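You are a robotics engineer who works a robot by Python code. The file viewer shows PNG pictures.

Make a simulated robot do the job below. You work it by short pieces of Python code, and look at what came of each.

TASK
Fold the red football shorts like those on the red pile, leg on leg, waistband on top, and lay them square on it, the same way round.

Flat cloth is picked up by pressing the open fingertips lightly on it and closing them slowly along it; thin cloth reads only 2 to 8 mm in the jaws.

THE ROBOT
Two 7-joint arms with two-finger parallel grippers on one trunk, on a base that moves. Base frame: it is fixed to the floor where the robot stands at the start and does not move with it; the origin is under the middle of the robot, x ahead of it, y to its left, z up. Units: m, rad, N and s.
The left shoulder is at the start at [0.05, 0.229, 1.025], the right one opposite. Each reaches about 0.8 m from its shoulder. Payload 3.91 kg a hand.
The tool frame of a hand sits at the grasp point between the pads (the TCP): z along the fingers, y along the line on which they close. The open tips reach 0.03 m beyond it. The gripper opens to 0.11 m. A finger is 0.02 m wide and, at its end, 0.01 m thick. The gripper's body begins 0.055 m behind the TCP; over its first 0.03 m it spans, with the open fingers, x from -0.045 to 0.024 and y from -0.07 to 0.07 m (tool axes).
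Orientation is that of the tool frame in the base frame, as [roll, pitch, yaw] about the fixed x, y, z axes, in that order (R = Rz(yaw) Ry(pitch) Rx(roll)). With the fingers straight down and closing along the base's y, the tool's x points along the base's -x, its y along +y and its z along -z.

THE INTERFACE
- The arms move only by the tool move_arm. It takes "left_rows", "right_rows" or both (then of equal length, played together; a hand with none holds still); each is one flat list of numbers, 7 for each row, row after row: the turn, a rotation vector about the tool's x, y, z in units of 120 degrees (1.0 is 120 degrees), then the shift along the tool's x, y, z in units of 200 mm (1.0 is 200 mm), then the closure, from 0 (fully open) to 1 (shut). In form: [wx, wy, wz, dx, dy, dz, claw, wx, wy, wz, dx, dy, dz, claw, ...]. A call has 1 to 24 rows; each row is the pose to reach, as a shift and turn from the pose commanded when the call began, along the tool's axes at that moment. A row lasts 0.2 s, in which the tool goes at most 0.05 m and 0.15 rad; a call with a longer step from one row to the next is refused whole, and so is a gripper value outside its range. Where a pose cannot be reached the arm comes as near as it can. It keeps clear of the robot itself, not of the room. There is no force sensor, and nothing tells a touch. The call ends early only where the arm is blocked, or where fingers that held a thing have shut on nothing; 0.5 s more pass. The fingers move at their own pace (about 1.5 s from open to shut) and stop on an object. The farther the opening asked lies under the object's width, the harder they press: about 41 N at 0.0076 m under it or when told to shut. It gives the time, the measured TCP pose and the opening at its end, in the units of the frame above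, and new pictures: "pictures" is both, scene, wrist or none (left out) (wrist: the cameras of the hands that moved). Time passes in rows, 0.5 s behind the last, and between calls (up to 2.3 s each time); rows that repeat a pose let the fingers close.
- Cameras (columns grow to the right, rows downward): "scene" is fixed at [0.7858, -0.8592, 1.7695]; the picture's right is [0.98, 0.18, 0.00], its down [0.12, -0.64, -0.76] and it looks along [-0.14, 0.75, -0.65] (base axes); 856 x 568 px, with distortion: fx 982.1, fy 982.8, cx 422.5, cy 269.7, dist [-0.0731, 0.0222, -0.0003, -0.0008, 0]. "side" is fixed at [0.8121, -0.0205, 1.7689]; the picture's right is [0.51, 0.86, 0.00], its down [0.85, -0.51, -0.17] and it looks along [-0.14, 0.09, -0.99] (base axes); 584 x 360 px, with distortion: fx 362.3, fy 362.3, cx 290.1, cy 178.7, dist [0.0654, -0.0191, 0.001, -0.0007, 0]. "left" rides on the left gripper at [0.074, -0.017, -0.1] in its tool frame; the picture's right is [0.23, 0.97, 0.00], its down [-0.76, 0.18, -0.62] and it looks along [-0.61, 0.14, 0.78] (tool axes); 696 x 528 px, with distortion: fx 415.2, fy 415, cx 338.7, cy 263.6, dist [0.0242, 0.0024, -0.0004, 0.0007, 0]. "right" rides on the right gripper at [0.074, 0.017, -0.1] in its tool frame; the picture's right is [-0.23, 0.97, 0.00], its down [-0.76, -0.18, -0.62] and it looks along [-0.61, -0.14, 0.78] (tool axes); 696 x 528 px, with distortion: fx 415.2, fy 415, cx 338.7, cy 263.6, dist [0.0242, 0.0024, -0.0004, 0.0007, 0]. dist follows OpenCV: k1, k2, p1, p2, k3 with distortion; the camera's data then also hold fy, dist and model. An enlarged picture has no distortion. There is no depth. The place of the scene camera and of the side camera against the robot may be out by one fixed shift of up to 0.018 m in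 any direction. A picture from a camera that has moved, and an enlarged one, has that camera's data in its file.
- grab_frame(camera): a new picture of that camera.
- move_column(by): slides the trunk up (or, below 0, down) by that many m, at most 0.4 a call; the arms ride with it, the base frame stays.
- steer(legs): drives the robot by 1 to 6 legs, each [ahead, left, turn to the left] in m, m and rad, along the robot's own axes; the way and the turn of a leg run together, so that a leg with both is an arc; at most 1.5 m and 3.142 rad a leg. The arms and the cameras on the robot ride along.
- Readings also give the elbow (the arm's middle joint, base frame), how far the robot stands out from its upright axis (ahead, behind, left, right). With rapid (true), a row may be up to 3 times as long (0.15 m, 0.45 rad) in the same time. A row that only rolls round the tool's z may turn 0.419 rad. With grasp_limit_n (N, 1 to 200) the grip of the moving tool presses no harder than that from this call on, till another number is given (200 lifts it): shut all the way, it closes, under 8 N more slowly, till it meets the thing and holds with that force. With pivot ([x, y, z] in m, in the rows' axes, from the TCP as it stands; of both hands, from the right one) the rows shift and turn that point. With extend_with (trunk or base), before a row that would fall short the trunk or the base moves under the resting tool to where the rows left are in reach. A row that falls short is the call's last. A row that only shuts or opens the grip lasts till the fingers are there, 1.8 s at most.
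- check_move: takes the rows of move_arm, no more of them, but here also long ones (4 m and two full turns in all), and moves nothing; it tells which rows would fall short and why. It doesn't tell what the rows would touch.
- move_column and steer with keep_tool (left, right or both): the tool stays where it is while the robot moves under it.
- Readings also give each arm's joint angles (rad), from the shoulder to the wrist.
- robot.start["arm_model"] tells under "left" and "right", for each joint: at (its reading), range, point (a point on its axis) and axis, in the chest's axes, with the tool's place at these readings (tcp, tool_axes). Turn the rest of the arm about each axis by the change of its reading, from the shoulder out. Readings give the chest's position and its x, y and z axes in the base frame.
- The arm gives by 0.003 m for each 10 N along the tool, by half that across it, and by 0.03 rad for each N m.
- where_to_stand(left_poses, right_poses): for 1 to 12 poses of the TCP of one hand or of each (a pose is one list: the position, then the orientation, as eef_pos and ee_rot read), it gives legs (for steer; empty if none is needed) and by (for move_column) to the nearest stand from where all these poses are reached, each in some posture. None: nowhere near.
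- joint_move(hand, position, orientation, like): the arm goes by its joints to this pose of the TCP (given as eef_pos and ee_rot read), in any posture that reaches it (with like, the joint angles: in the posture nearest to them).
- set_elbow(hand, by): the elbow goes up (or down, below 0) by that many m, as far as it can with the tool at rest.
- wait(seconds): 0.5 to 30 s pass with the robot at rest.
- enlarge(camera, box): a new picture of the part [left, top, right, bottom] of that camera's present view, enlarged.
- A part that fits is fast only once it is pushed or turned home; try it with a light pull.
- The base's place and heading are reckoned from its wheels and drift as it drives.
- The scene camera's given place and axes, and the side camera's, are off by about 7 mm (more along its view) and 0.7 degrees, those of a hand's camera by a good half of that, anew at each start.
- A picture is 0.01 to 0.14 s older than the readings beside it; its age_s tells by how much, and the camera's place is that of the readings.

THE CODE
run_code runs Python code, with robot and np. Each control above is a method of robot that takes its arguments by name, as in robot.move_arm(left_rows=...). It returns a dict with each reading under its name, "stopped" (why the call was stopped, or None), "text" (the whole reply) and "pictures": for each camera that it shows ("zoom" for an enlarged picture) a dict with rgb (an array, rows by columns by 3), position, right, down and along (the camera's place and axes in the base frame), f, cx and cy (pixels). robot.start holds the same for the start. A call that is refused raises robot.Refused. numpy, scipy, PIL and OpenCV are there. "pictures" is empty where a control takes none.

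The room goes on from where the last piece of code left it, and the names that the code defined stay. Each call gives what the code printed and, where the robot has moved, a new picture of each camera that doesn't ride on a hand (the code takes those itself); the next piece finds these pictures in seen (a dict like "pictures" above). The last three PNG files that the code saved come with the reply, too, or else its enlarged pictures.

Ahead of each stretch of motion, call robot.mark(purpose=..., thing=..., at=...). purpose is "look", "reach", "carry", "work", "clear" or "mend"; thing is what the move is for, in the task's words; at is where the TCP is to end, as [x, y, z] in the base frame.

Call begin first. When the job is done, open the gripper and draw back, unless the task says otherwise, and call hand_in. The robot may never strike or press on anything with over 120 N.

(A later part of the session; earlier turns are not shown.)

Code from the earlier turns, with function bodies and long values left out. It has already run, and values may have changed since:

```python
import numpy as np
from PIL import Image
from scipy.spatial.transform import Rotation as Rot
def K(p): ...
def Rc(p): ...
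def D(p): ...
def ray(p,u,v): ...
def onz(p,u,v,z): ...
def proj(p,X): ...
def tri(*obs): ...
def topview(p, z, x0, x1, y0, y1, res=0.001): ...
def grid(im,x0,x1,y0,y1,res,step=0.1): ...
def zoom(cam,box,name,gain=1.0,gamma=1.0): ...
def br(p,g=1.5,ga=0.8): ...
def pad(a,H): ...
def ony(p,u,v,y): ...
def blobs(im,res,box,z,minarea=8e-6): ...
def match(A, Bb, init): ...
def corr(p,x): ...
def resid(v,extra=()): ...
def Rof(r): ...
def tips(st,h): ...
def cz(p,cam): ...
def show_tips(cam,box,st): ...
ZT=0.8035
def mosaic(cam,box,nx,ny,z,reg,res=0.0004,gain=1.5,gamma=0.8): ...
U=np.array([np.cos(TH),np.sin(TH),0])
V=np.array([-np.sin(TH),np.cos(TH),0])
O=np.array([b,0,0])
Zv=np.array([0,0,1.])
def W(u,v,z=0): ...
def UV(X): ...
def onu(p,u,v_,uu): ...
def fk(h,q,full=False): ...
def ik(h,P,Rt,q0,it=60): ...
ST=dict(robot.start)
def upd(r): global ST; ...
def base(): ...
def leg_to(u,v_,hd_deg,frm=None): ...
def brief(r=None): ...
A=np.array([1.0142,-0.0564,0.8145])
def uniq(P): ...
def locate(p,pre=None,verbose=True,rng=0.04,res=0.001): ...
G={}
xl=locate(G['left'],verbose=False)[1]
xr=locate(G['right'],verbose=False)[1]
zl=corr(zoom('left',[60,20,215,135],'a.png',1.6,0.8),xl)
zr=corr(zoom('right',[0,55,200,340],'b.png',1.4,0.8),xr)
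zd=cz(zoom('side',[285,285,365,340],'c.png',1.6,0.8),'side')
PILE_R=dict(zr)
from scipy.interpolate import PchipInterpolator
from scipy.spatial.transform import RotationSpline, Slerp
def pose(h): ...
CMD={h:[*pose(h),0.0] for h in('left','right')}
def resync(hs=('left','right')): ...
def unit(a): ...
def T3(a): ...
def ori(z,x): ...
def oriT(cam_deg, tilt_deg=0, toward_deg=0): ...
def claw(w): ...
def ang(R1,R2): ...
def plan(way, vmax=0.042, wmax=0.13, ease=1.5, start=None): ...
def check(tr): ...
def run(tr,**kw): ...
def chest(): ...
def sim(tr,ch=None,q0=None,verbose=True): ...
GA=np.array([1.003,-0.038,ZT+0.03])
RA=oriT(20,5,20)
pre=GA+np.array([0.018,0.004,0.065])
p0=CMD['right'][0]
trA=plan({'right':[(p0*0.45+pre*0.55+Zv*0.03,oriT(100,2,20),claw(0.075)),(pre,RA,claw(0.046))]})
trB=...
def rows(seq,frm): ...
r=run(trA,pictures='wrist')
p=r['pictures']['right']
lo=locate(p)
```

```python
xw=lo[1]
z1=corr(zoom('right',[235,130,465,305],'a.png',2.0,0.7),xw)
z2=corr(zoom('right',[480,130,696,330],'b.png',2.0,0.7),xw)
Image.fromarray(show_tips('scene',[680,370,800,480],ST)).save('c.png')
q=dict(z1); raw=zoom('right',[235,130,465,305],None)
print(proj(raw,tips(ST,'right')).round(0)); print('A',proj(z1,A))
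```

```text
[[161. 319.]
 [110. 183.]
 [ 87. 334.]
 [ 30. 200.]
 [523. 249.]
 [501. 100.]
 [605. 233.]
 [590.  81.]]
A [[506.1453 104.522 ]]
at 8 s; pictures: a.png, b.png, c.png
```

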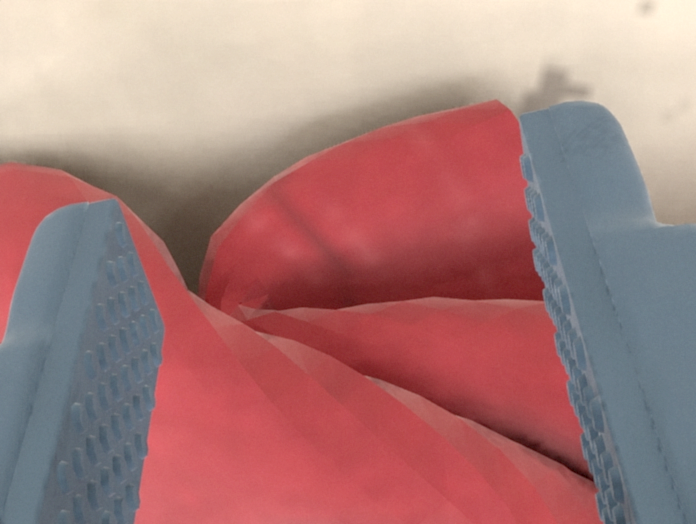

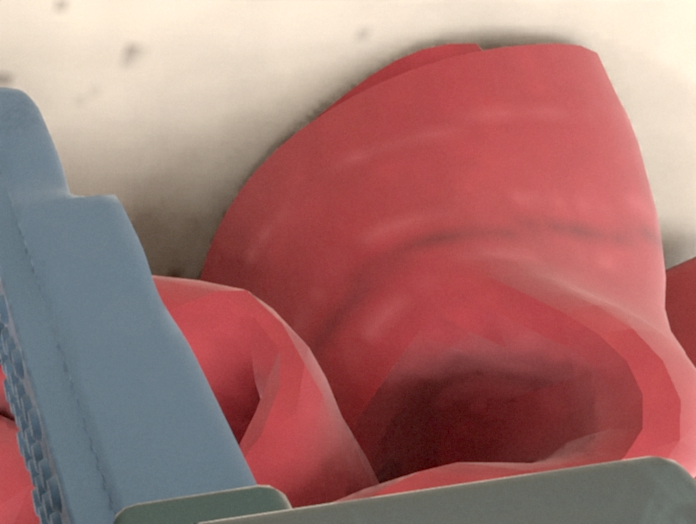

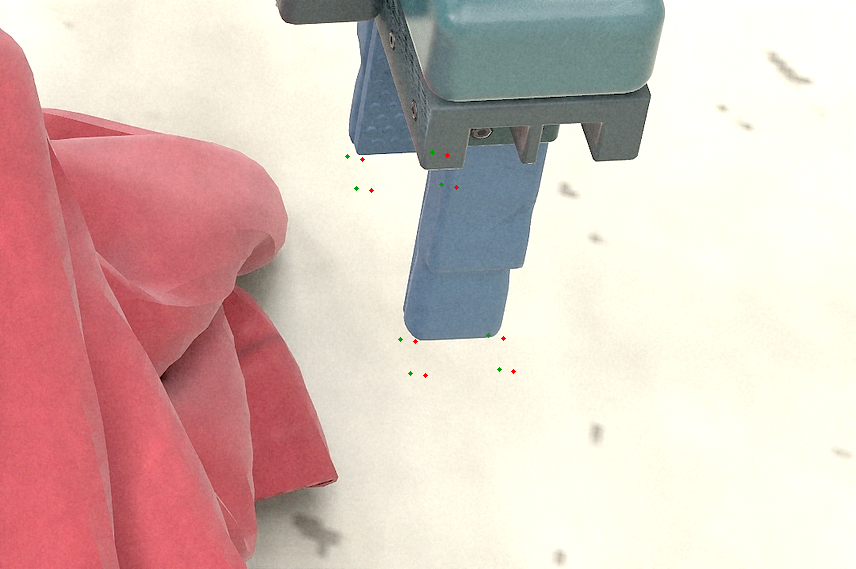

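```python
def curve_tri(pa,ca,pb,cb):
    cb=np.array(cb,float); t=np.linspace(0,len(cb)-1,40*len(cb)); cb=np.c_[np.interp(t,range(len(cb)),cb[:,0]),np.interp(t,range(len(cb)),cb[:,1])]
    for a in ca:
        best=min((tri((pa,*a),(pb,*b)) for b in cb),key=lambda r:r[1][0]); print(a,best)
print('A',tri((z1,500,101),(zd,263,263),(zl,197,361)))
print('dark',tri((z1,266,186),(zd,340,178)))
print('layer2'); curve_tri(z1,[(300,308),(400,301),(470,298),(540,302)],zd,[(275,177),(217,226),(160,262),(120,285)])
print('layer3'); curve_tri(z1,[(190,292),(240,322),(300,345),(370,380)],zd,[(420,135),(346,156),(275,175),(225,182),(150,175)])
print('seam'); curve_tri(z1,[(440,112),(380,131),(320,154),(266,186),(215,235)],zd,[(263,263),(300,228),(325,200),(340,178),(346,157)])
def cond(h,p,x):
    # true minus told position of the TCP from a corrected hand picture
    P=pose(h)[0]; return x[:3]+Rot.from_rotvec(x[3:]).apply(P-p['position'])-(P-p['position'])
print(cond('right',p,xw))
```

```text
A (array([ 1.0145, -0.0561,  0.8144]), [0.0007, 0.0003, 0.0005])
dark (array([ 1.003 , -0.0162,  0.8169]), [0.0002, 0.0002])
layer2
(300, 308) (array([ 0.9879, -0.0289,  0.8337]), [0.0072, 0.0072])
(400, 301) (array([ 0.9878, -0.0381,  0.8311]), [0.0001, 0.0001])
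(470, 298) (array([ 0.9889, -0.0493,  0.833 ]), [0.0, 0.0])
(540, 302) (array([ 0.9897, -0.06  ,  0.8365]), [0.0001, 0.0001])
layer3
(190, 292) (array([ 0.9948, -0.0049,  0.8379]), [0.0, 0.0])
(240, 322) (array([ 0.9916, -0.0129,  0.8424]), [0.0, 0.0])
(300, 345) (array([ 0.9884, -0.0221,  0.8447]), [0.0, 0.0])
(370, 380) (array([ 0.9843, -0.0327,  0.8491]), [0.0001, 0.0001])
seam
(440, 112) (array([ 1.0127, -0.0458,  0.8124]), [0.0, 0.0])
(380, 131) (array([ 1.0104, -0.0359,  0.8137]), [0.0001, 0.0001])
(320, 154) (array([ 1.0074, -0.0258,  0.815 ]), [0.0001, 0.0001])
(266, 186) (array([ 1.0031, -0.0165,  0.8173]), [0.0, 0.0])
(215, 235) (array([ 0.997 , -0.0091,  0.8229]), [0.0013, 0.0013])
[-0.0003  0.0053  0.0049]
at 8 s; pictures: none, as the robot has not moved
```

```python
OFF={'right':np.array([0.0,0.0048,0.0045]),'left':np.array([0.0,0.001,0.0])}
def tcp(h,tip,R): return np.array(tip,float)-OFF[h]-0.03*R[:,2]
tipA=np.array([1.001,-0.0445,ZT+0.001])
tr=plan({'right':[(tcp('right',tipA+[0.008,0.001,0.028],RA),RA,claw(0.05)),(tcp('right',tipA,RA),RA,claw(0.05))]},vmax=0.018)
def closing(tr,w0,step=0.006,hold=2):
    ws=list(np.arange(w0-step,0.002,-step))+[0]*hold
    for h in tr:
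        p,R,_=tr[h][-1]; tr[h]=tr[h]+[(p,R,claw(w)) for w in ws]
    return tr
r=run(tr,pictures='wrist'); print(pose('right')[0]-CMD['right'][0])
zoom('right',[200,110,500,340],'a.png',2.0,0.7)
Image.fromarray(show_tips('scene',[660,390,780,500],ST)).save('b.png')
```

```text
err {'right': (0.0019, 0.004)}
t 9.3 stopped None base uv [-0.1893  0.0779] hd -0.9 chest z 1.0247
  left uvz [0.3161 0.2502 1.1725] rot [3.14, 0.002, 2.948] w 0.11 q [2.499, 0.225, -2.335, 0.867, -0.621, 1.861, -2.716]
  right uvz [0.4225 0.0285 0.8314] rot [-3.14, -0.091, 0.164] w 0.0491 q [1.796, -0.009, -2.194, 0.784, -0.979, 1.236, 0.286]
[ 0.0012 -0.0001  0.0015]
at 9 s; pictures: scene, side, a.png, b.png
```

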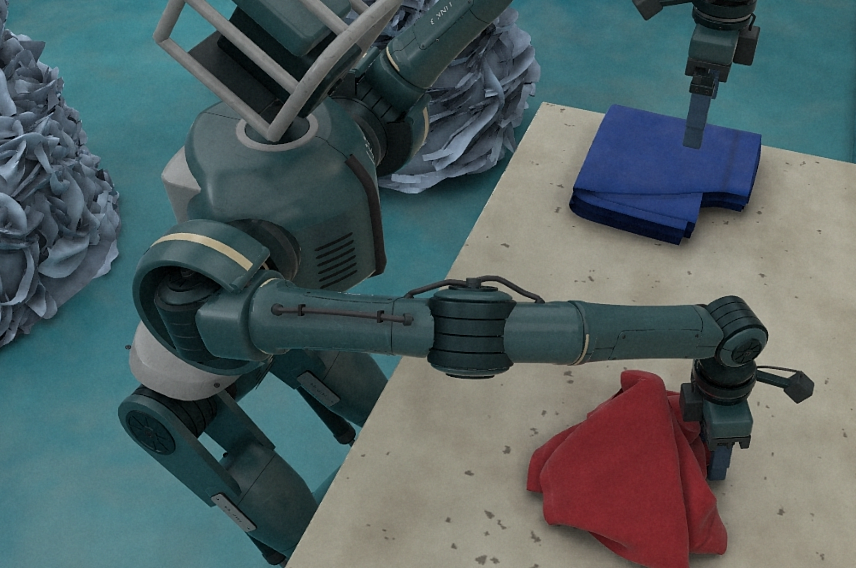

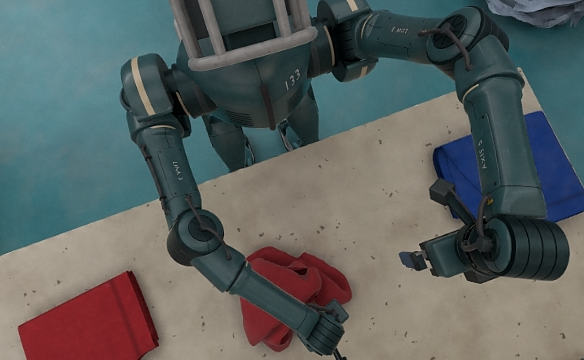

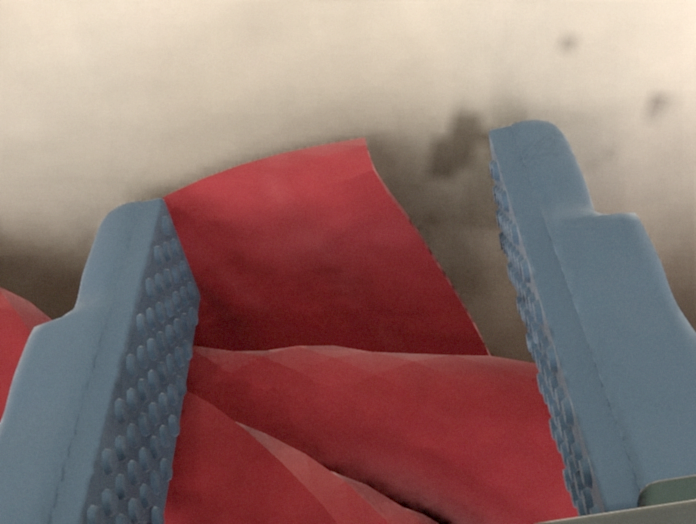

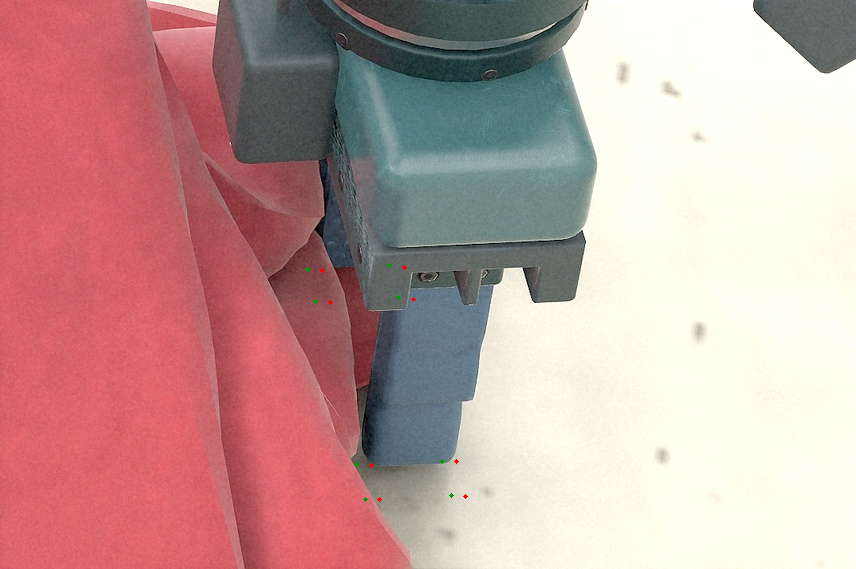

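```python
p_,R_,_=CMD['right']
tr={'right':[(p_,R_,claw(w)) for w in [0.044,0.038,0.032,0.026,0.02,0.014,0.007,0,0]]}
r=run(tr,pictures='wrist')
zoom('right',[200,110,500,340],'a.png',2.0,0.7)
```

```text
err {'right': (0.0023, 0.004)}
t 22.5 stopped None base uv [-0.1894  0.0778] hd -0.9 chest z 1.0246
  left uvz [0.3159 0.2502 1.1725] rot [3.14, 0.002, 2.948] w 0.11 q [2.499, 0.225, -2.335, 0.867, -0.621, 1.861, -2.716]
  right uvz [0.422  0.0293 0.8319] rot [-3.138, -0.089, 0.164] w 0.0067 q [1.794, -0.01, -2.19, 0.78, -0.977, 1.241, 0.286]
at 23 s; pictures: scene, side, a.png
```

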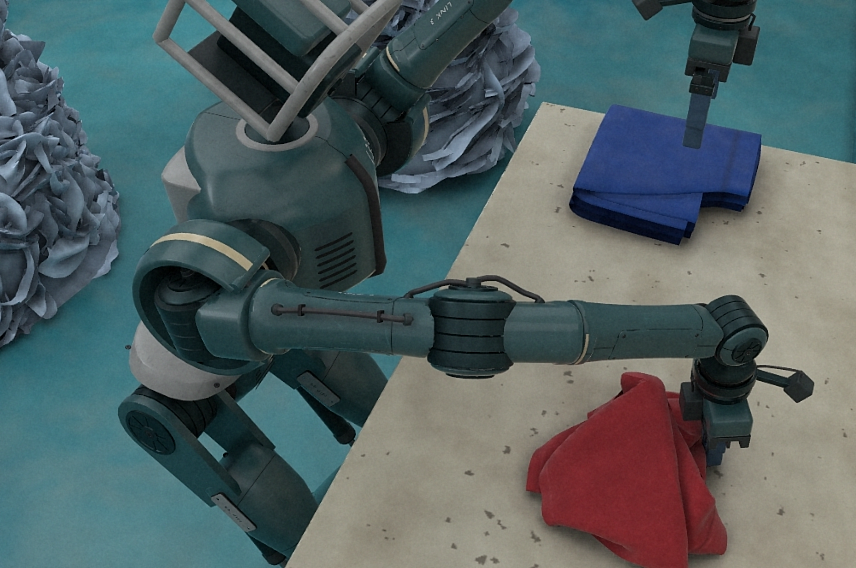

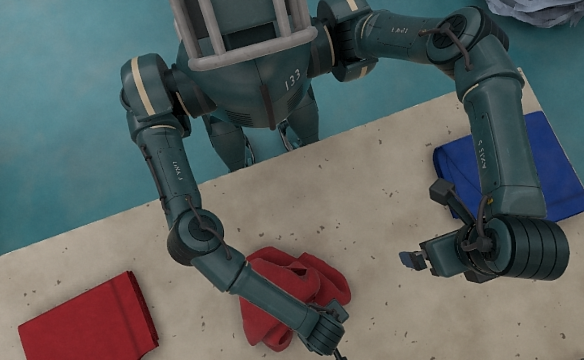

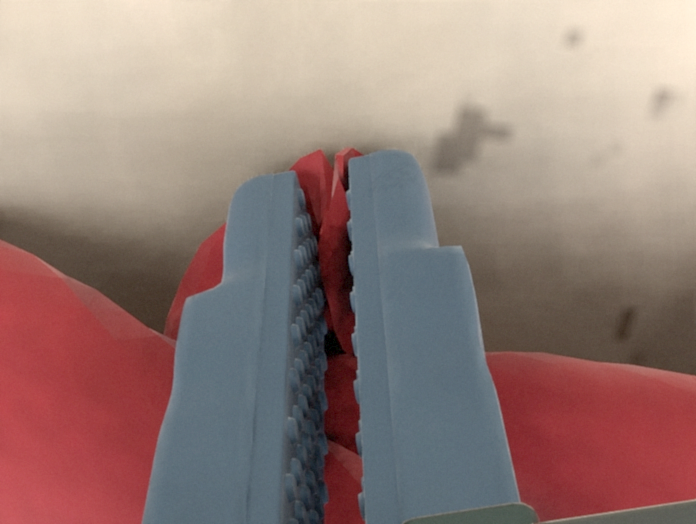

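```python
robot.mark(purpose='work',thing='red football shorts: lift by the waistband corner so they hang out',at=[float(x) for x in W(0.28,0.03,1.5)])
r=upd(robot.move_column(by=0.2)); brief(); resync()
zoom('right',[200,110,500,340],'a.png',2.0,0.7)
def oriH(az,pitch_down,roll=0):
    # fingers toward azimuth az (table frame), camera on top when roll=0
    a=np.radians(az); b=np.radians(pitch_down)
    R=ori(T3([np.cos(a)*np.cos(b),np.sin(a)*np.cos(b),-np.sin(b)]),Zv)
    return R@Rot.from_rotvec([0,0,np.radians(roll)]).as_matrix()
RL=oriH(-60,10)
tr=plan({'right':[(W(0.37,0.02,1.28),oriT(-20,20,10),1),(W(0.30,0.02,1.50),oriT(-60,45,20),1)],
         'left':[(W(0.24,0.34,1.30),oriT(-100,30,-30),0.1),(W(0.15,0.28,1.22),RL,0.2)]},vmax=0.035)
sim(tr); check(tr)
```

```text
t 25.6 stopped None base uv [-0.1893  0.0779] hd -0.9 chest z 1.2245
  left uvz [0.3164 0.2498 1.3717] rot [3.14, 0.0, 2.948] w 0.11 q [2.498, 0.227, -2.332, 0.871, -0.623, 1.861, -2.714]
  right uvz [0.4221 0.0289 1.029 ] rot [-3.138, -0.086, 0.164] w 0.0029 q [1.792, -0.01, -2.196, 0.78, -0.974, 1.237, 0.284]
right max err 0.0001 end err 0.0001 q end [ 2.79  0.22 -2.16  1.14 -0.75  1.22  1.8 ]
left max err 0.0192 end err 0.0000 q end [ 2.82  2.   -2.47  2.46 -1.07  0.77 -0.46]
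23 rows: every row is in reach
at 26 s; pictures: scene, side, a.png
```

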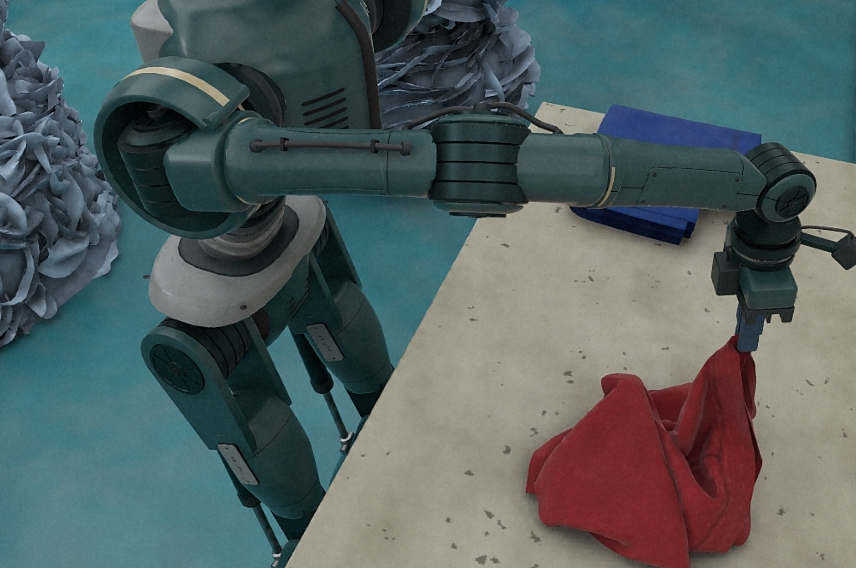

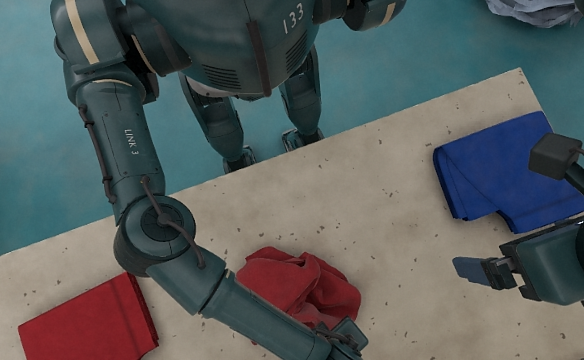

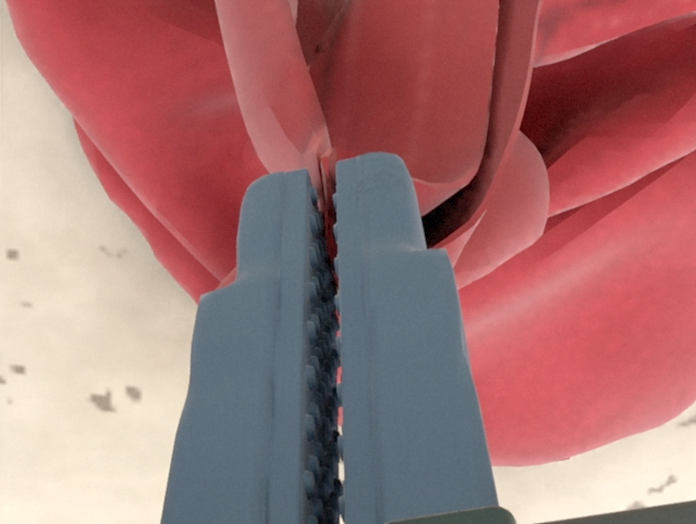

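```python
RL=oriH(-70,10)
tr=plan({'right':[(W(0.38,0.02,1.28),oriT(-20,20,10),1),(W(0.31,0.02,1.50),oriT(-60,45,20),1)],
         'left':[(W(0.29,0.34,1.32),oriT(-100,30,-30),0.1),(W(0.22,0.31,1.24),RL,0.2)]},vmax=0.035)
sim(tr); c=check(tr)
if 'every row' in c['text']:
    r=run(tr,pictures='wrist')
    for h in('left','right'): Image.fromarray(br(r['pictures'][h],1.3,0.8)).save(h+'.png')
```

```text
right max err 0.0001 end err 0.0001 q end [ 2.76  0.21 -2.16  1.1  -0.75  1.22  1.78]
left max err 0.0002 end err 0.0000 q end [ 2.69  1.54 -2.54  2.05 -0.3   0.77 -1.2 ]
23 rows: every row is in reach
err {'right': (0.001, 0.002), 'left': (0.0006, 0.008)}
t 31.6 stopped None base uv [-0.1894  0.0778] hd -0.9 chest z 1.2247
  left uvz [0.2198 0.3101 1.2406] rot [-3.124, -1.396, -1.417] w 0.088 q [2.18, 1.559, -2.018, 2.058, -0.328, 0.764, -1.175]
  right uvz [0.3096 0.0209 1.5003] rot [-2.363, -0.124, -1.284] w 0.0029 q [2.707, 0.243, -2.028, 1.103, -0.881, 1.274, 1.836]
at 32 s; pictures: scene, side, left.png, right.png
```

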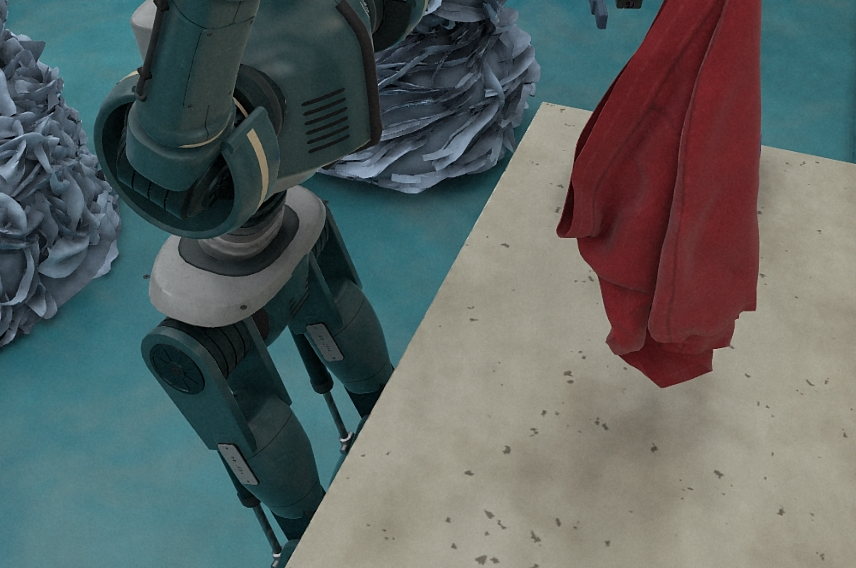

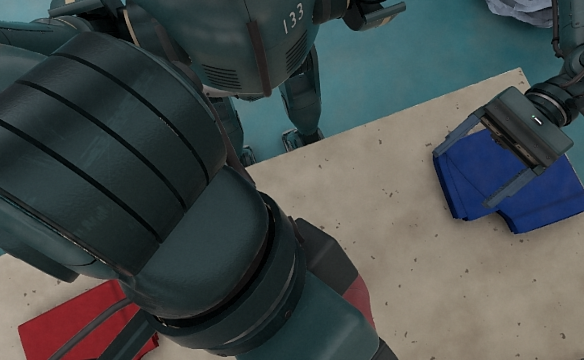

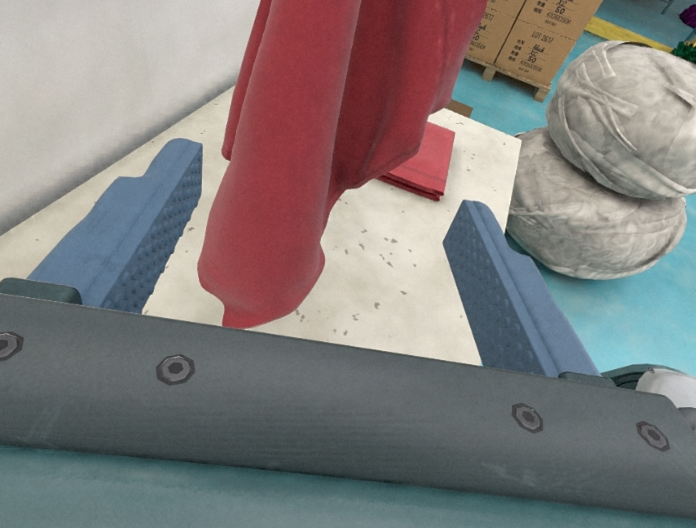

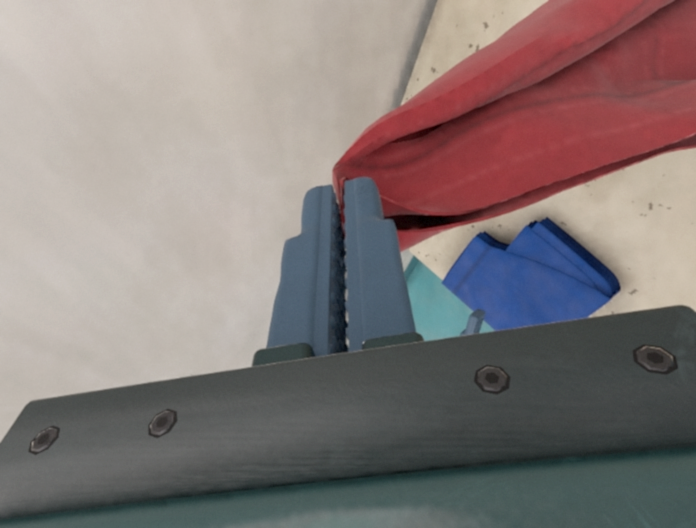

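```python
zs=cz(zoom('scene',[520,90,720,300],'a.png',1.7,0.8),'scene')
zl=zoom('left',[310,0,520,210],'b.png',1.5,0.8)
zs2=cz(zoom('scene',[480,0,856,400],'c.png',1.7,0.8),'scene')
pl=robot.grab_frame(camera='left')['pictures']['left']; lo=locate(pl)
```

```text
n 16 of 20 err mm 0.17 x [-0.0061 -0.0013 -0.0003  0.0021  0.0016 -0.0012] sd [0.0038 0.0024 0.0031 0.0047 0.0052 0.0031]
at 35 s; pictures: a.png, b.png, c.png
```

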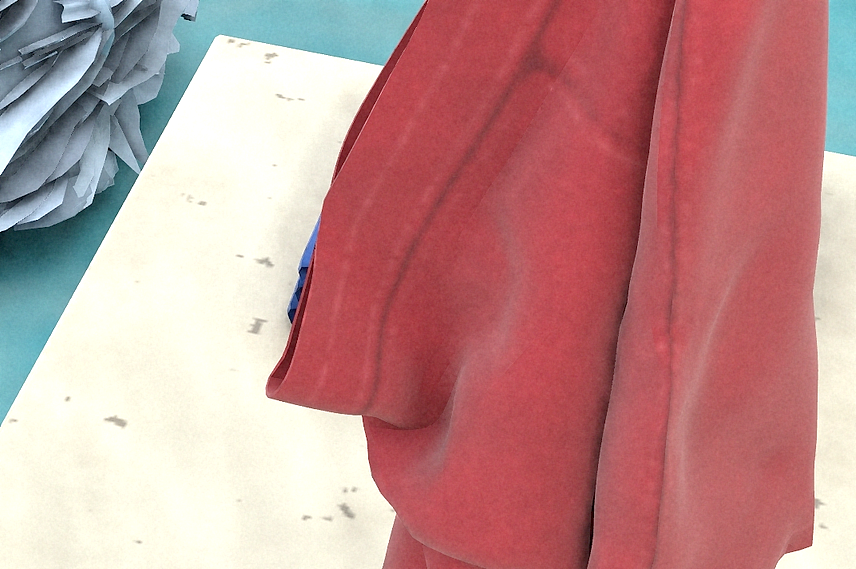

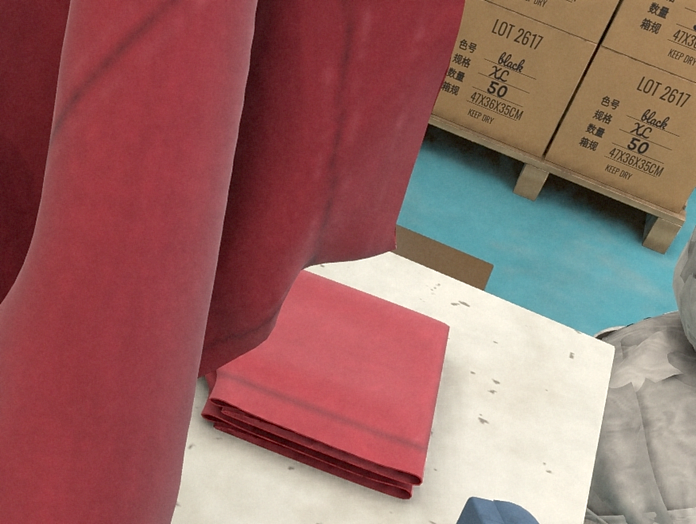

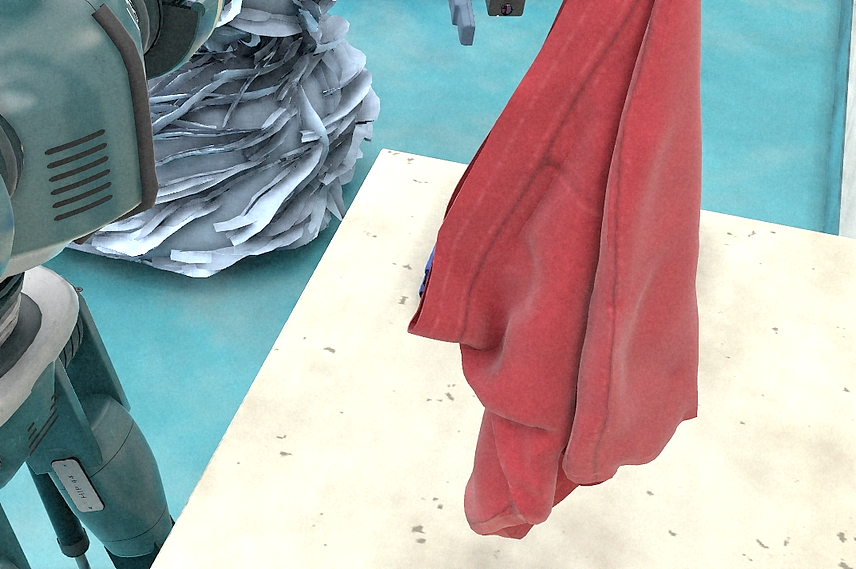

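```python
zl_=corr(zl,lo[1])
def curve_tri(pa,ca,pb,cb):
    cb=np.array(cb,float); t=np.linspace(0,len(cb)-1,40*len(cb)); cb=np.c_[np.interp(t,range(len(cb)),cb[:,0]),np.interp(t,range(len(cb)),cb[:,1])]
    out=[]
    for a in ca:
        best=min(((tri((pa,*a),(pb,*b)),b) for b in cb),key=lambda r:r[0][1][0]); print(a,UV(best[0][0]),best[0][1],best[1].round()); out.append(best[0][0])
    return out
Bc,e=tri((zs,267,397),(zl_,396,250)); print('B',Bc,UV(Bc),e)
Bd,e=tri((zs,364,414),(zl_,311,264)); print('dark end',UV(Bd),e)
print('base of cams',UV(zl_['position']),UV(zs['position']))
curve_tri(zl_,[(405,190),(425,125),(445,60),(463,5)],zs,[(267,397),(290,330),(312,260),(322,205),(345,145),(385,65),(428,0)])
curve_tri(zl_,[(328,215),(338,130),(345,70),(362,10)],zs,[(364,414),(375,400),(380,330),(400,275),(440,205),(490,130),(540,60)])
print(UV(pose('right')[0]+0.025*pose('right')[1][:,2]+OFF['right']))
# pile
pt=[]
for nm,(a,b) in {'waist near top':((423,478),(132,31)),'waist far top':((211,392),(322,306))}.items():
    print(nm,UV(tri((zl_,*a),(PILE_R,*b))[0]),tri((zl_,*a),(PILE_R,*b))[1])
```

```text
B [ 0.7906 -0.0703  1.146 ] [ 0.2208 -0.0301  1.146 ] [0.0036, 0.0036]
dark end [ 0.2522 -0.0128  1.1347] [0.0006, 0.0006]
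base of cams [0.2006 0.3943 1.33  ] [ 0.3619 -0.8026  1.7654]
(405, 190) [0.2221 0.0865 1.2127] [0.0, 0.0] [372.  92.]
(425, 125) [0.2251 0.069  1.2244] [0.0, 0.0] [373.  90.]
(445, 60) [0.2281 0.0501 1.2362] [0.0, 0.0] [373.  90.]
(463, 5) [0.2306 0.0326 1.2462] [0.0, 0.0] [372.  92.]
(328, 215) [ 0.2549 -0.0272  1.1492] [0.0, 0.0] [368. 409.]
(338, 130) [0.2568 0.0107 1.1937] [0.0, 0.0] [411. 256.]
(345, 70) [0.2617 0.0071 1.2108] [0.0, 0.0] [428. 226.]
(362, 10) [ 0.2649 -0.0068  1.2253] [0.0, 0.0] [434. 216.]
[0.3254 0.0316 1.4871]
waist near top [ 0.1491 -0.3704  0.8314] [0.0002, 0.0002]
waist far top [ 0.3378 -0.3657  0.8244] [0.0051, 0.0051]
at 35 s; pictures: none, as the robot has not moved
```

```python
def rz(d): return Rot.from_rotvec([0,0,np.radians(d)]).as_matrix()
Rr=rz(-62)@CMD['right'][1]
tipR=W(0.39,0.02,1.487)
pR=tipR-0.025*Rr[:,2]-OFF['right']
RL=oriH(-45,5)
Bp=W(0.39-0.108,0.02+0.065,1.155)
pL=Bp-RL[:,2]*0.09+V*0.03
tr=plan({'right':[(pR,Rr,1)],'left':[(pL,RL,claw(0.08))]},vmax=0.025,wmax=0.09,ease=3)
print(UV(pL)); sim(tr); c=check(tr)
```

```text
[0.2186 0.1784 1.1628]
right max err 0.0322 end err 0.0322 q end [ 2.46 -0.37 -2.54  0.25 -0.94  1.75  2.4 ]
left max err 0.0054 end err 0.0054 q end [ 2.08  1.14 -2.34  2.48 -0.53 -0.56 -1.04]
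16 rows: right hand would fall short: row 12, 13, 14, 15, 16 (row 12: the arm is stretched; short by 0.004 m and 0.052 rad; no clear posture reaches the last pose from here; it does with the base 0.2 m ahead and 0.0 to the left; it does with the tool turned by [-0.052, -0.419, 0.297] rad about the base axes; with extend_with the robot looks for a place from which the rows are in reach)
at 38 s; pictures: scene, side
```

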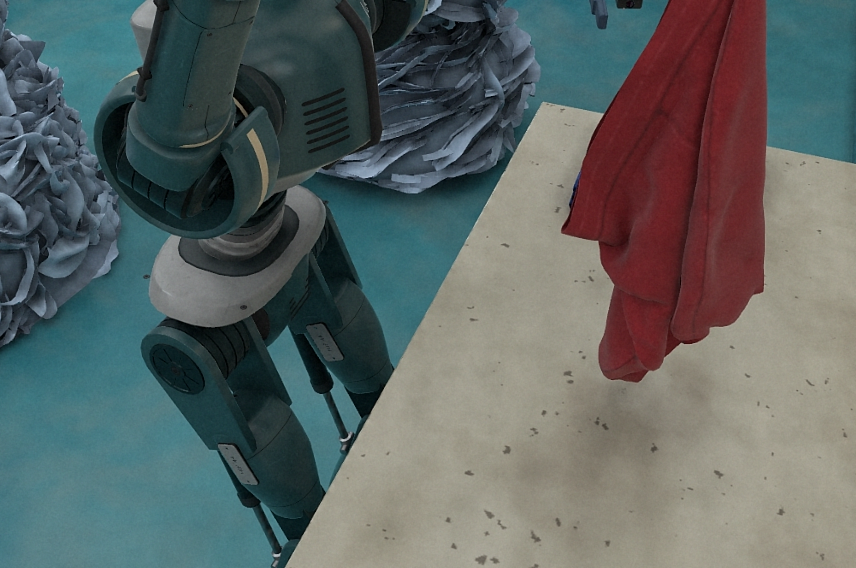

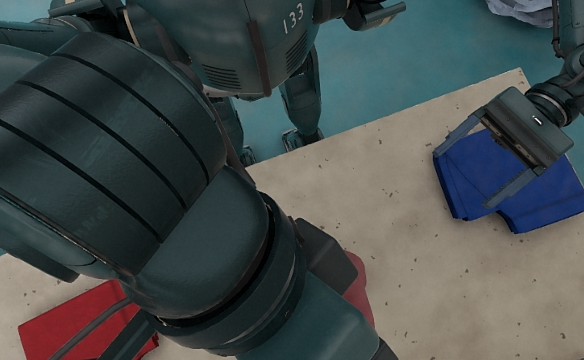

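```python
ps=cz(seen['scene'],'scene')
def onv(p,u,v_,vv):
    o,d=ray(p,u,v_); return o+d*(vv-(o-O)@V)/(d@V)
print([UV(onv(ps,628,381,vv)) for vv in(0.0,0.05,0.1)])
for tip in [(0.39,-0.08,1.45),(0.41,-0.10,1.44)]:
  for rot in(-55,-65):
    Rr=rz(rot)@oriT(-60,52,20)
    pR=W(*tip)-0.025*Rr[:,2]-OFF['right']
    RL=oriH(-50,5)
    Bp=W(tip[0]-0.105,tip[1]+0.065,tip[2]-0.335)
    pL=Bp-RL[:,2]*0.10+V*0.02
    tr=plan({'right':[(pR,Rr,1)],'left':[(pL,RL,claw(0.08))]},vmax=0.025,wmax=0.09,ease=3)
    print(tip,rot,UV(pL)); sim(tr); c=check(tr)
```

```text
[array([ 0.3083, -0.    ,  0.9372]), array([0.3049, 0.05  , 0.8856]), array([0.3016, 0.1   , 0.8339])]
(0.39, -0.08, 1.45) -55 [0.221  0.0813 1.1237]
right max err 0.0000 end err 0.0000 q end [ 2.69 -0.01 -2.46  0.98 -1.1   1.4   2.55]
left max err 0.0001 end err 0.0000 q end [ 1.45  0.84 -1.8   2.37 -0.34 -0.7  -1.42]
14 rows: every row is in reach
(0.39, -0.08, 1.45) -65 [0.221  0.0813 1.1237]
right max err 0.0001 end err 0.0001 q end [ 2.61 -0.12 -2.51  0.8  -1.09  1.54  2.61]
left max err 0.0001 end err 0.0000 q end [ 1.46  0.84 -1.81  2.37 -0.35 -0.7  -1.42]
16 rows: every row is in reach
(0.41, -0.1, 1.44) -55 [0.241  0.0613 1.1137]
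right max err 0.0002 end err 0.0000 q end [ 2.64  0.01 -2.48  0.96 -1.13  1.36  2.53]
left max err 0.0001 end err 0.0000 q end [ 1.36  0.77 -1.71  2.27 -0.31 -0.67 -1.49]
15 rows: every row is in reach
(0.41, -0.1, 1.44) -65 [0.241  0.0613 1.1137]
right max err 0.0001 end err 0.0001 q end [ 2.56 -0.09 -2.53  0.78 -1.12  1.5   2.58]
left max err 0.0001 end err 0.0000 q end [ 1.36  0.76 -1.72  2.27 -0.32 -0.67 -1.49]
16 rows: every row is in reach
at 38 s; pictures: scene, side
```

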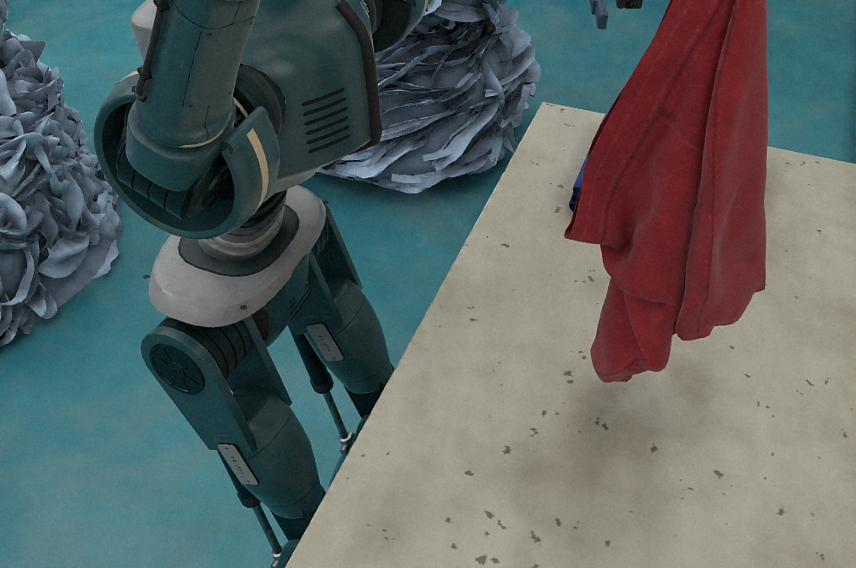

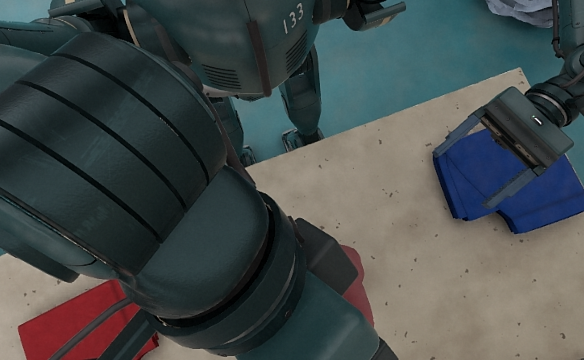

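```python
tip=(0.40,-0.09,1.435)
Rr=rz(-65)@oriT(-60,52,20); pR=W(*tip)-0.025*Rr[:,2]-OFF['right']
RL=oriH(-52,5)
pL=W(0.225,0.10,1.14)
tr=plan({'right':[(pR,Rr,1)],'left':[(pL,RL,claw(0.08))]},vmax=0.025,wmax=0.08,ease=4)
sim(tr); c=check(tr)
robot.mark(purpose='reach',thing='second waistband corner of the red football shorts',at=[float(x) for x in W(0.30,-0.03,1.11)])
if 'every row' in c['text']:
    r=run(tr,pictures='wrist')
    Image.fromarray(br(r['pictures']['left'],1.3,0.8)).save('left.png')
```

```text
right max err 0.0002 end err 0.0000 q end [ 2.6  -0.09 -2.53  0.85 -1.11  1.5   2.63]
left max err 0.0001 end err 0.0000 q end [ 1.52  0.94 -1.8   2.38 -0.31 -0.57 -1.41]
19 rows: every row is in reach
err {'right': (0.0016, 0.003), 'left': (0.0005, 0.004)}
t 43.0 stopped None base uv [-0.1894  0.0778] hd -0.9 chest z 1.2254
  left uvz [0.2251 0.0997 1.1403] rot [3.112, -1.483, -1.066] w 0.0819 q [1.487, 0.942, -1.766, 2.379, -0.297, -0.557, -1.433]
  right uvz [ 0.3861 -0.0798  1.4468] rot [-2.241, -0.136, -2.431] w 0.0029 q [2.519, -0.005, -2.246, 0.852, -1.386, 1.62, 2.676]
at 43 s; pictures: scene, side, left.png
```

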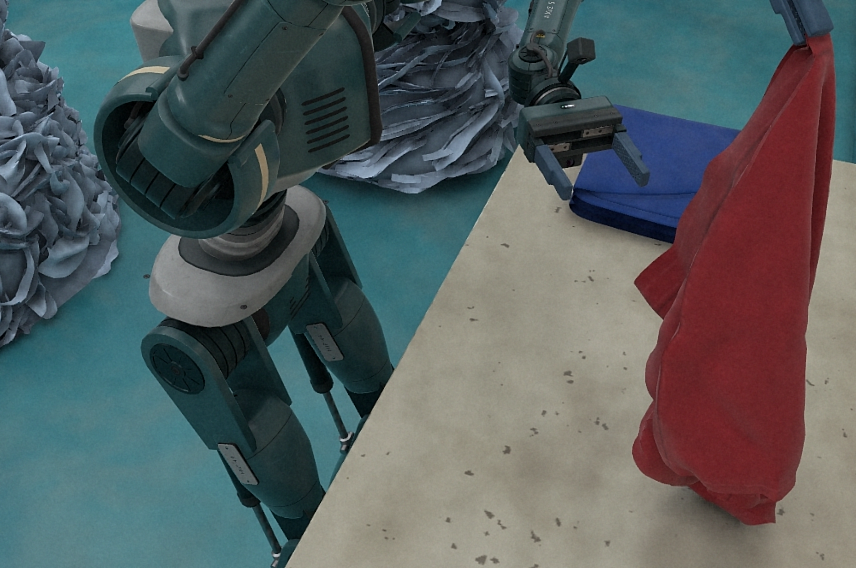

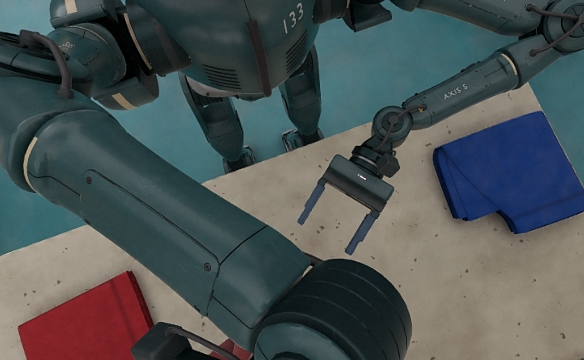

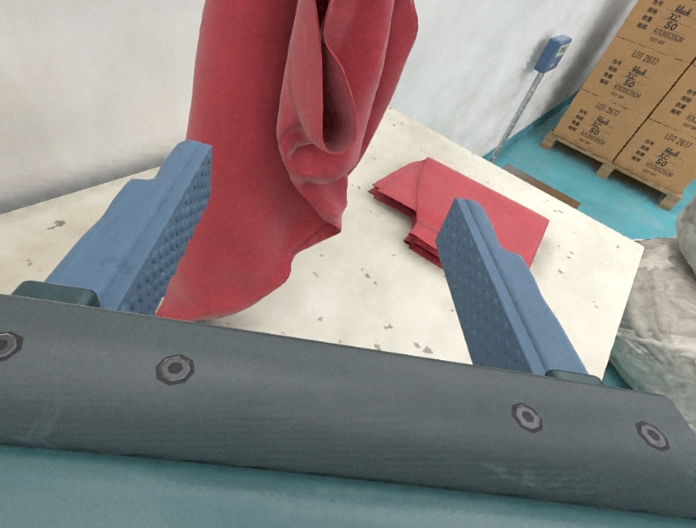

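```python
zs=cz(zoom('scene',[600,150,780,340],'a.png',1.7,0.8),'scene')
zl=zoom('left',[240,0,440,220],'b.png',1.5,0.8)
pl=robot.grab_frame(camera='left')['pictures']['left']; lo=locate(pl); print(cond('left',pl,lo[1]))
PILE_L=corr(zoom('left',[360,140,560,290],'c.png',1.2,0.9),lo[1])
zl_=corr(zl,lo[1])
```

```text
n 9 of 17 err mm 0.32 x [-0.008  -0.0002 -0.0002  0.0003  0.0021  0.0012] sd [0.005  0.0033 0.0034 0.006  0.007  0.0065]
[-0.008  -0.0001 -0.0003]
at 46 s; pictures: a.png, b.png, c.png
```

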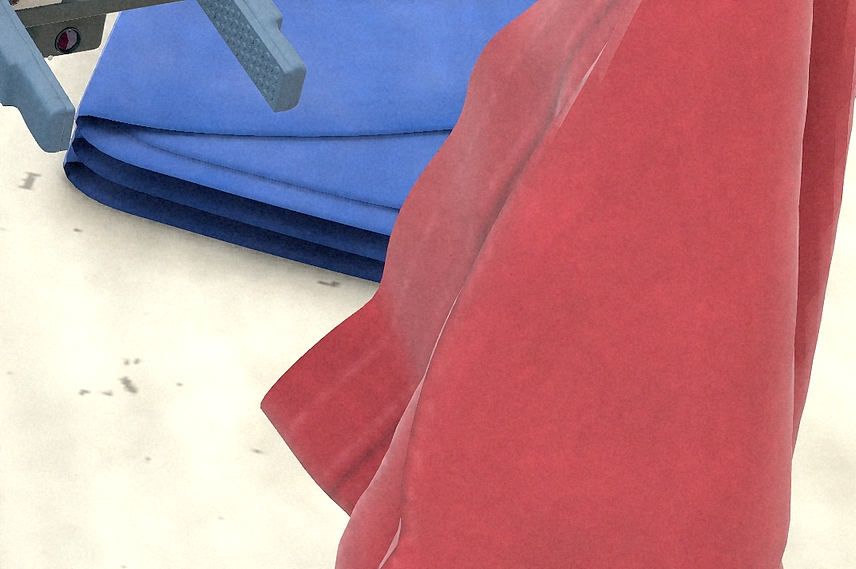

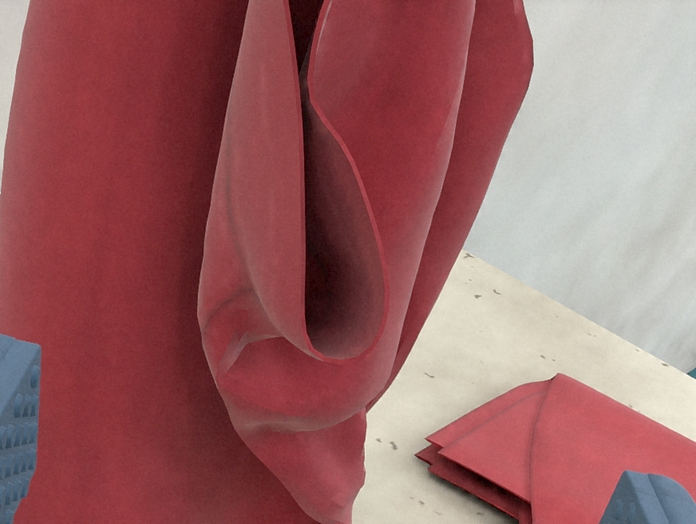

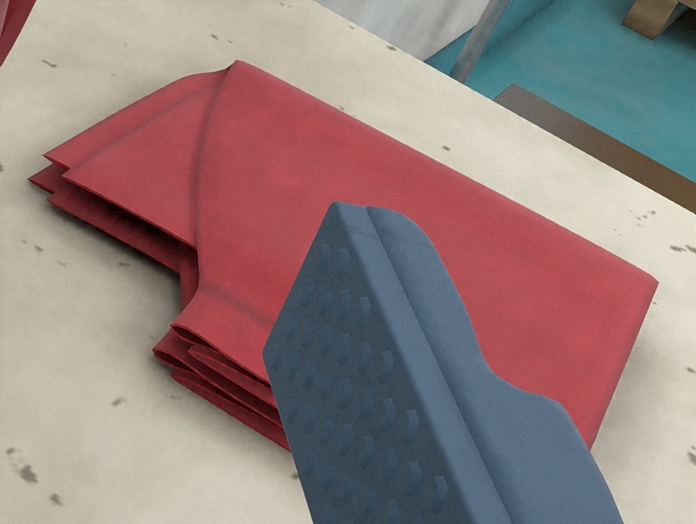

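```python
rim=[(300,100),(305,250),(305,320),(315,350),(335,361),(365,352),(383,325),(386,280),(372,215),(345,150),(311,100),(312,60),(325,5)]
o=curve_tri(zs,[(261,405),(290,365),(340,325),(378,290),(385,250),(410,190)],zl_,rim[4:])
print(tri((zs,261,405),(zl_,335,361)))
curve_tri(zs,[(330,487)],zl_,[(225,380),(260,385),(300,385),(340,380),(375,360),(390,330)])
print('raw cam', UV(tri((zs,261,405),(zl,335,361))[0]),tri((zs,261,405),(zl,335,361))[1])
Image.fromarray(show_tips('scene',[510,90,690,220],ST)).save('a.png')
zl2=zoom('left',[240,0,440,220],'b.png',1.5,0.8)
```

```text
(261, 405) [ 0.2978 -0.0212  1.0979] [0.0, 0.0] [355. 355.]
(290, 365) [ 0.3053 -0.0289  1.1247] [0.0001, 0.0001] [377. 237.]
(340, 325) [ 0.3184 -0.0242  1.1425] [0.0001, 0.0001] [341. 145.]
(378, 290) [ 0.3279 -0.0196  1.1568] [0.0, 0.0] [312.  65.]
(385, 250) [ 0.3264 -0.0165  1.1703] [0.0011, 0.0011] [325.   6.]
(410, 190) [ 0.3233 -0.0012  1.178 ] [0.0093, 0.0093] [325.   5.]
(array([ 0.8697, -0.0719,  1.0955]), [0.0017, 0.0017])
(330, 487) [ 0.3264 -0.0248  1.0718] [0.0, 0.0] [266. 385.]
raw cam [ 0.3022 -0.015   1.096 ] [0.0054, 0.0054]
at 46 s; pictures: a.png, b.png
```

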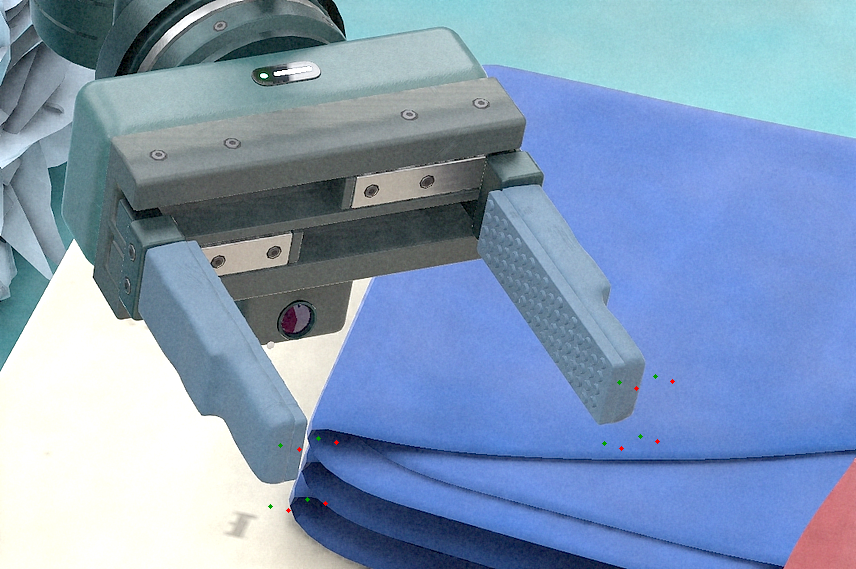

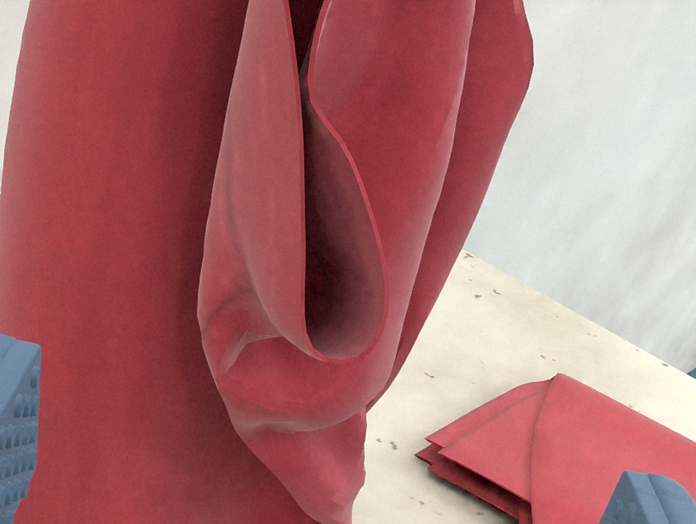

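```python
OFF['left']=np.array([-0.006,0.002,0.001])
RB=oriH(-28,28)
tipB=W(0.328,-0.024,1.093)
gB=tcp('left',tipB,RB)
tr=plan({'left':[(gB-0.055*RB[:,2],RB,claw(0.066)),(gB,RB,claw(0.066))]},vmax=0.028,wmax=0.11,ease=2)
sim(tr); c=check(tr)
if 'every row' in c['text']:
    r=run(tr,pictures='wrist')
    Image.fromarray(br(r['pictures']['left'],1.3,0.8)).save('left.png')
    zs=cz(zoom('scene',[570,190,750,350],'a.png',1.7,0.8),'scene')
```

```text
left max err 0.0001 end err 0.0001 q end [ 1.7   0.25 -1.8   1.9   0.5  -1.1  -1.56]
10 rows: every row is in reach
err {'left': (0.0012, 0.002)}
t 48.7 stopped None base uv [-0.1894  0.0778] hd -0.9 chest z 1.2254
  left uvz [ 0.3105 -0.0125  1.1072] rot [-3.138, -1.082, -0.677] w 0.0649 q [1.695, 0.253, -1.785, 1.904, 0.497, -1.108, -1.571]
  right uvz [ 0.3861 -0.0799  1.4469] rot [-2.241, -0.136, -2.431] w 0.0029 q [2.519, -0.003, -2.246, 0.852, -1.386, 1.62, 2.676]
at 49 s; pictures: scene, side, left.png, a.png
```

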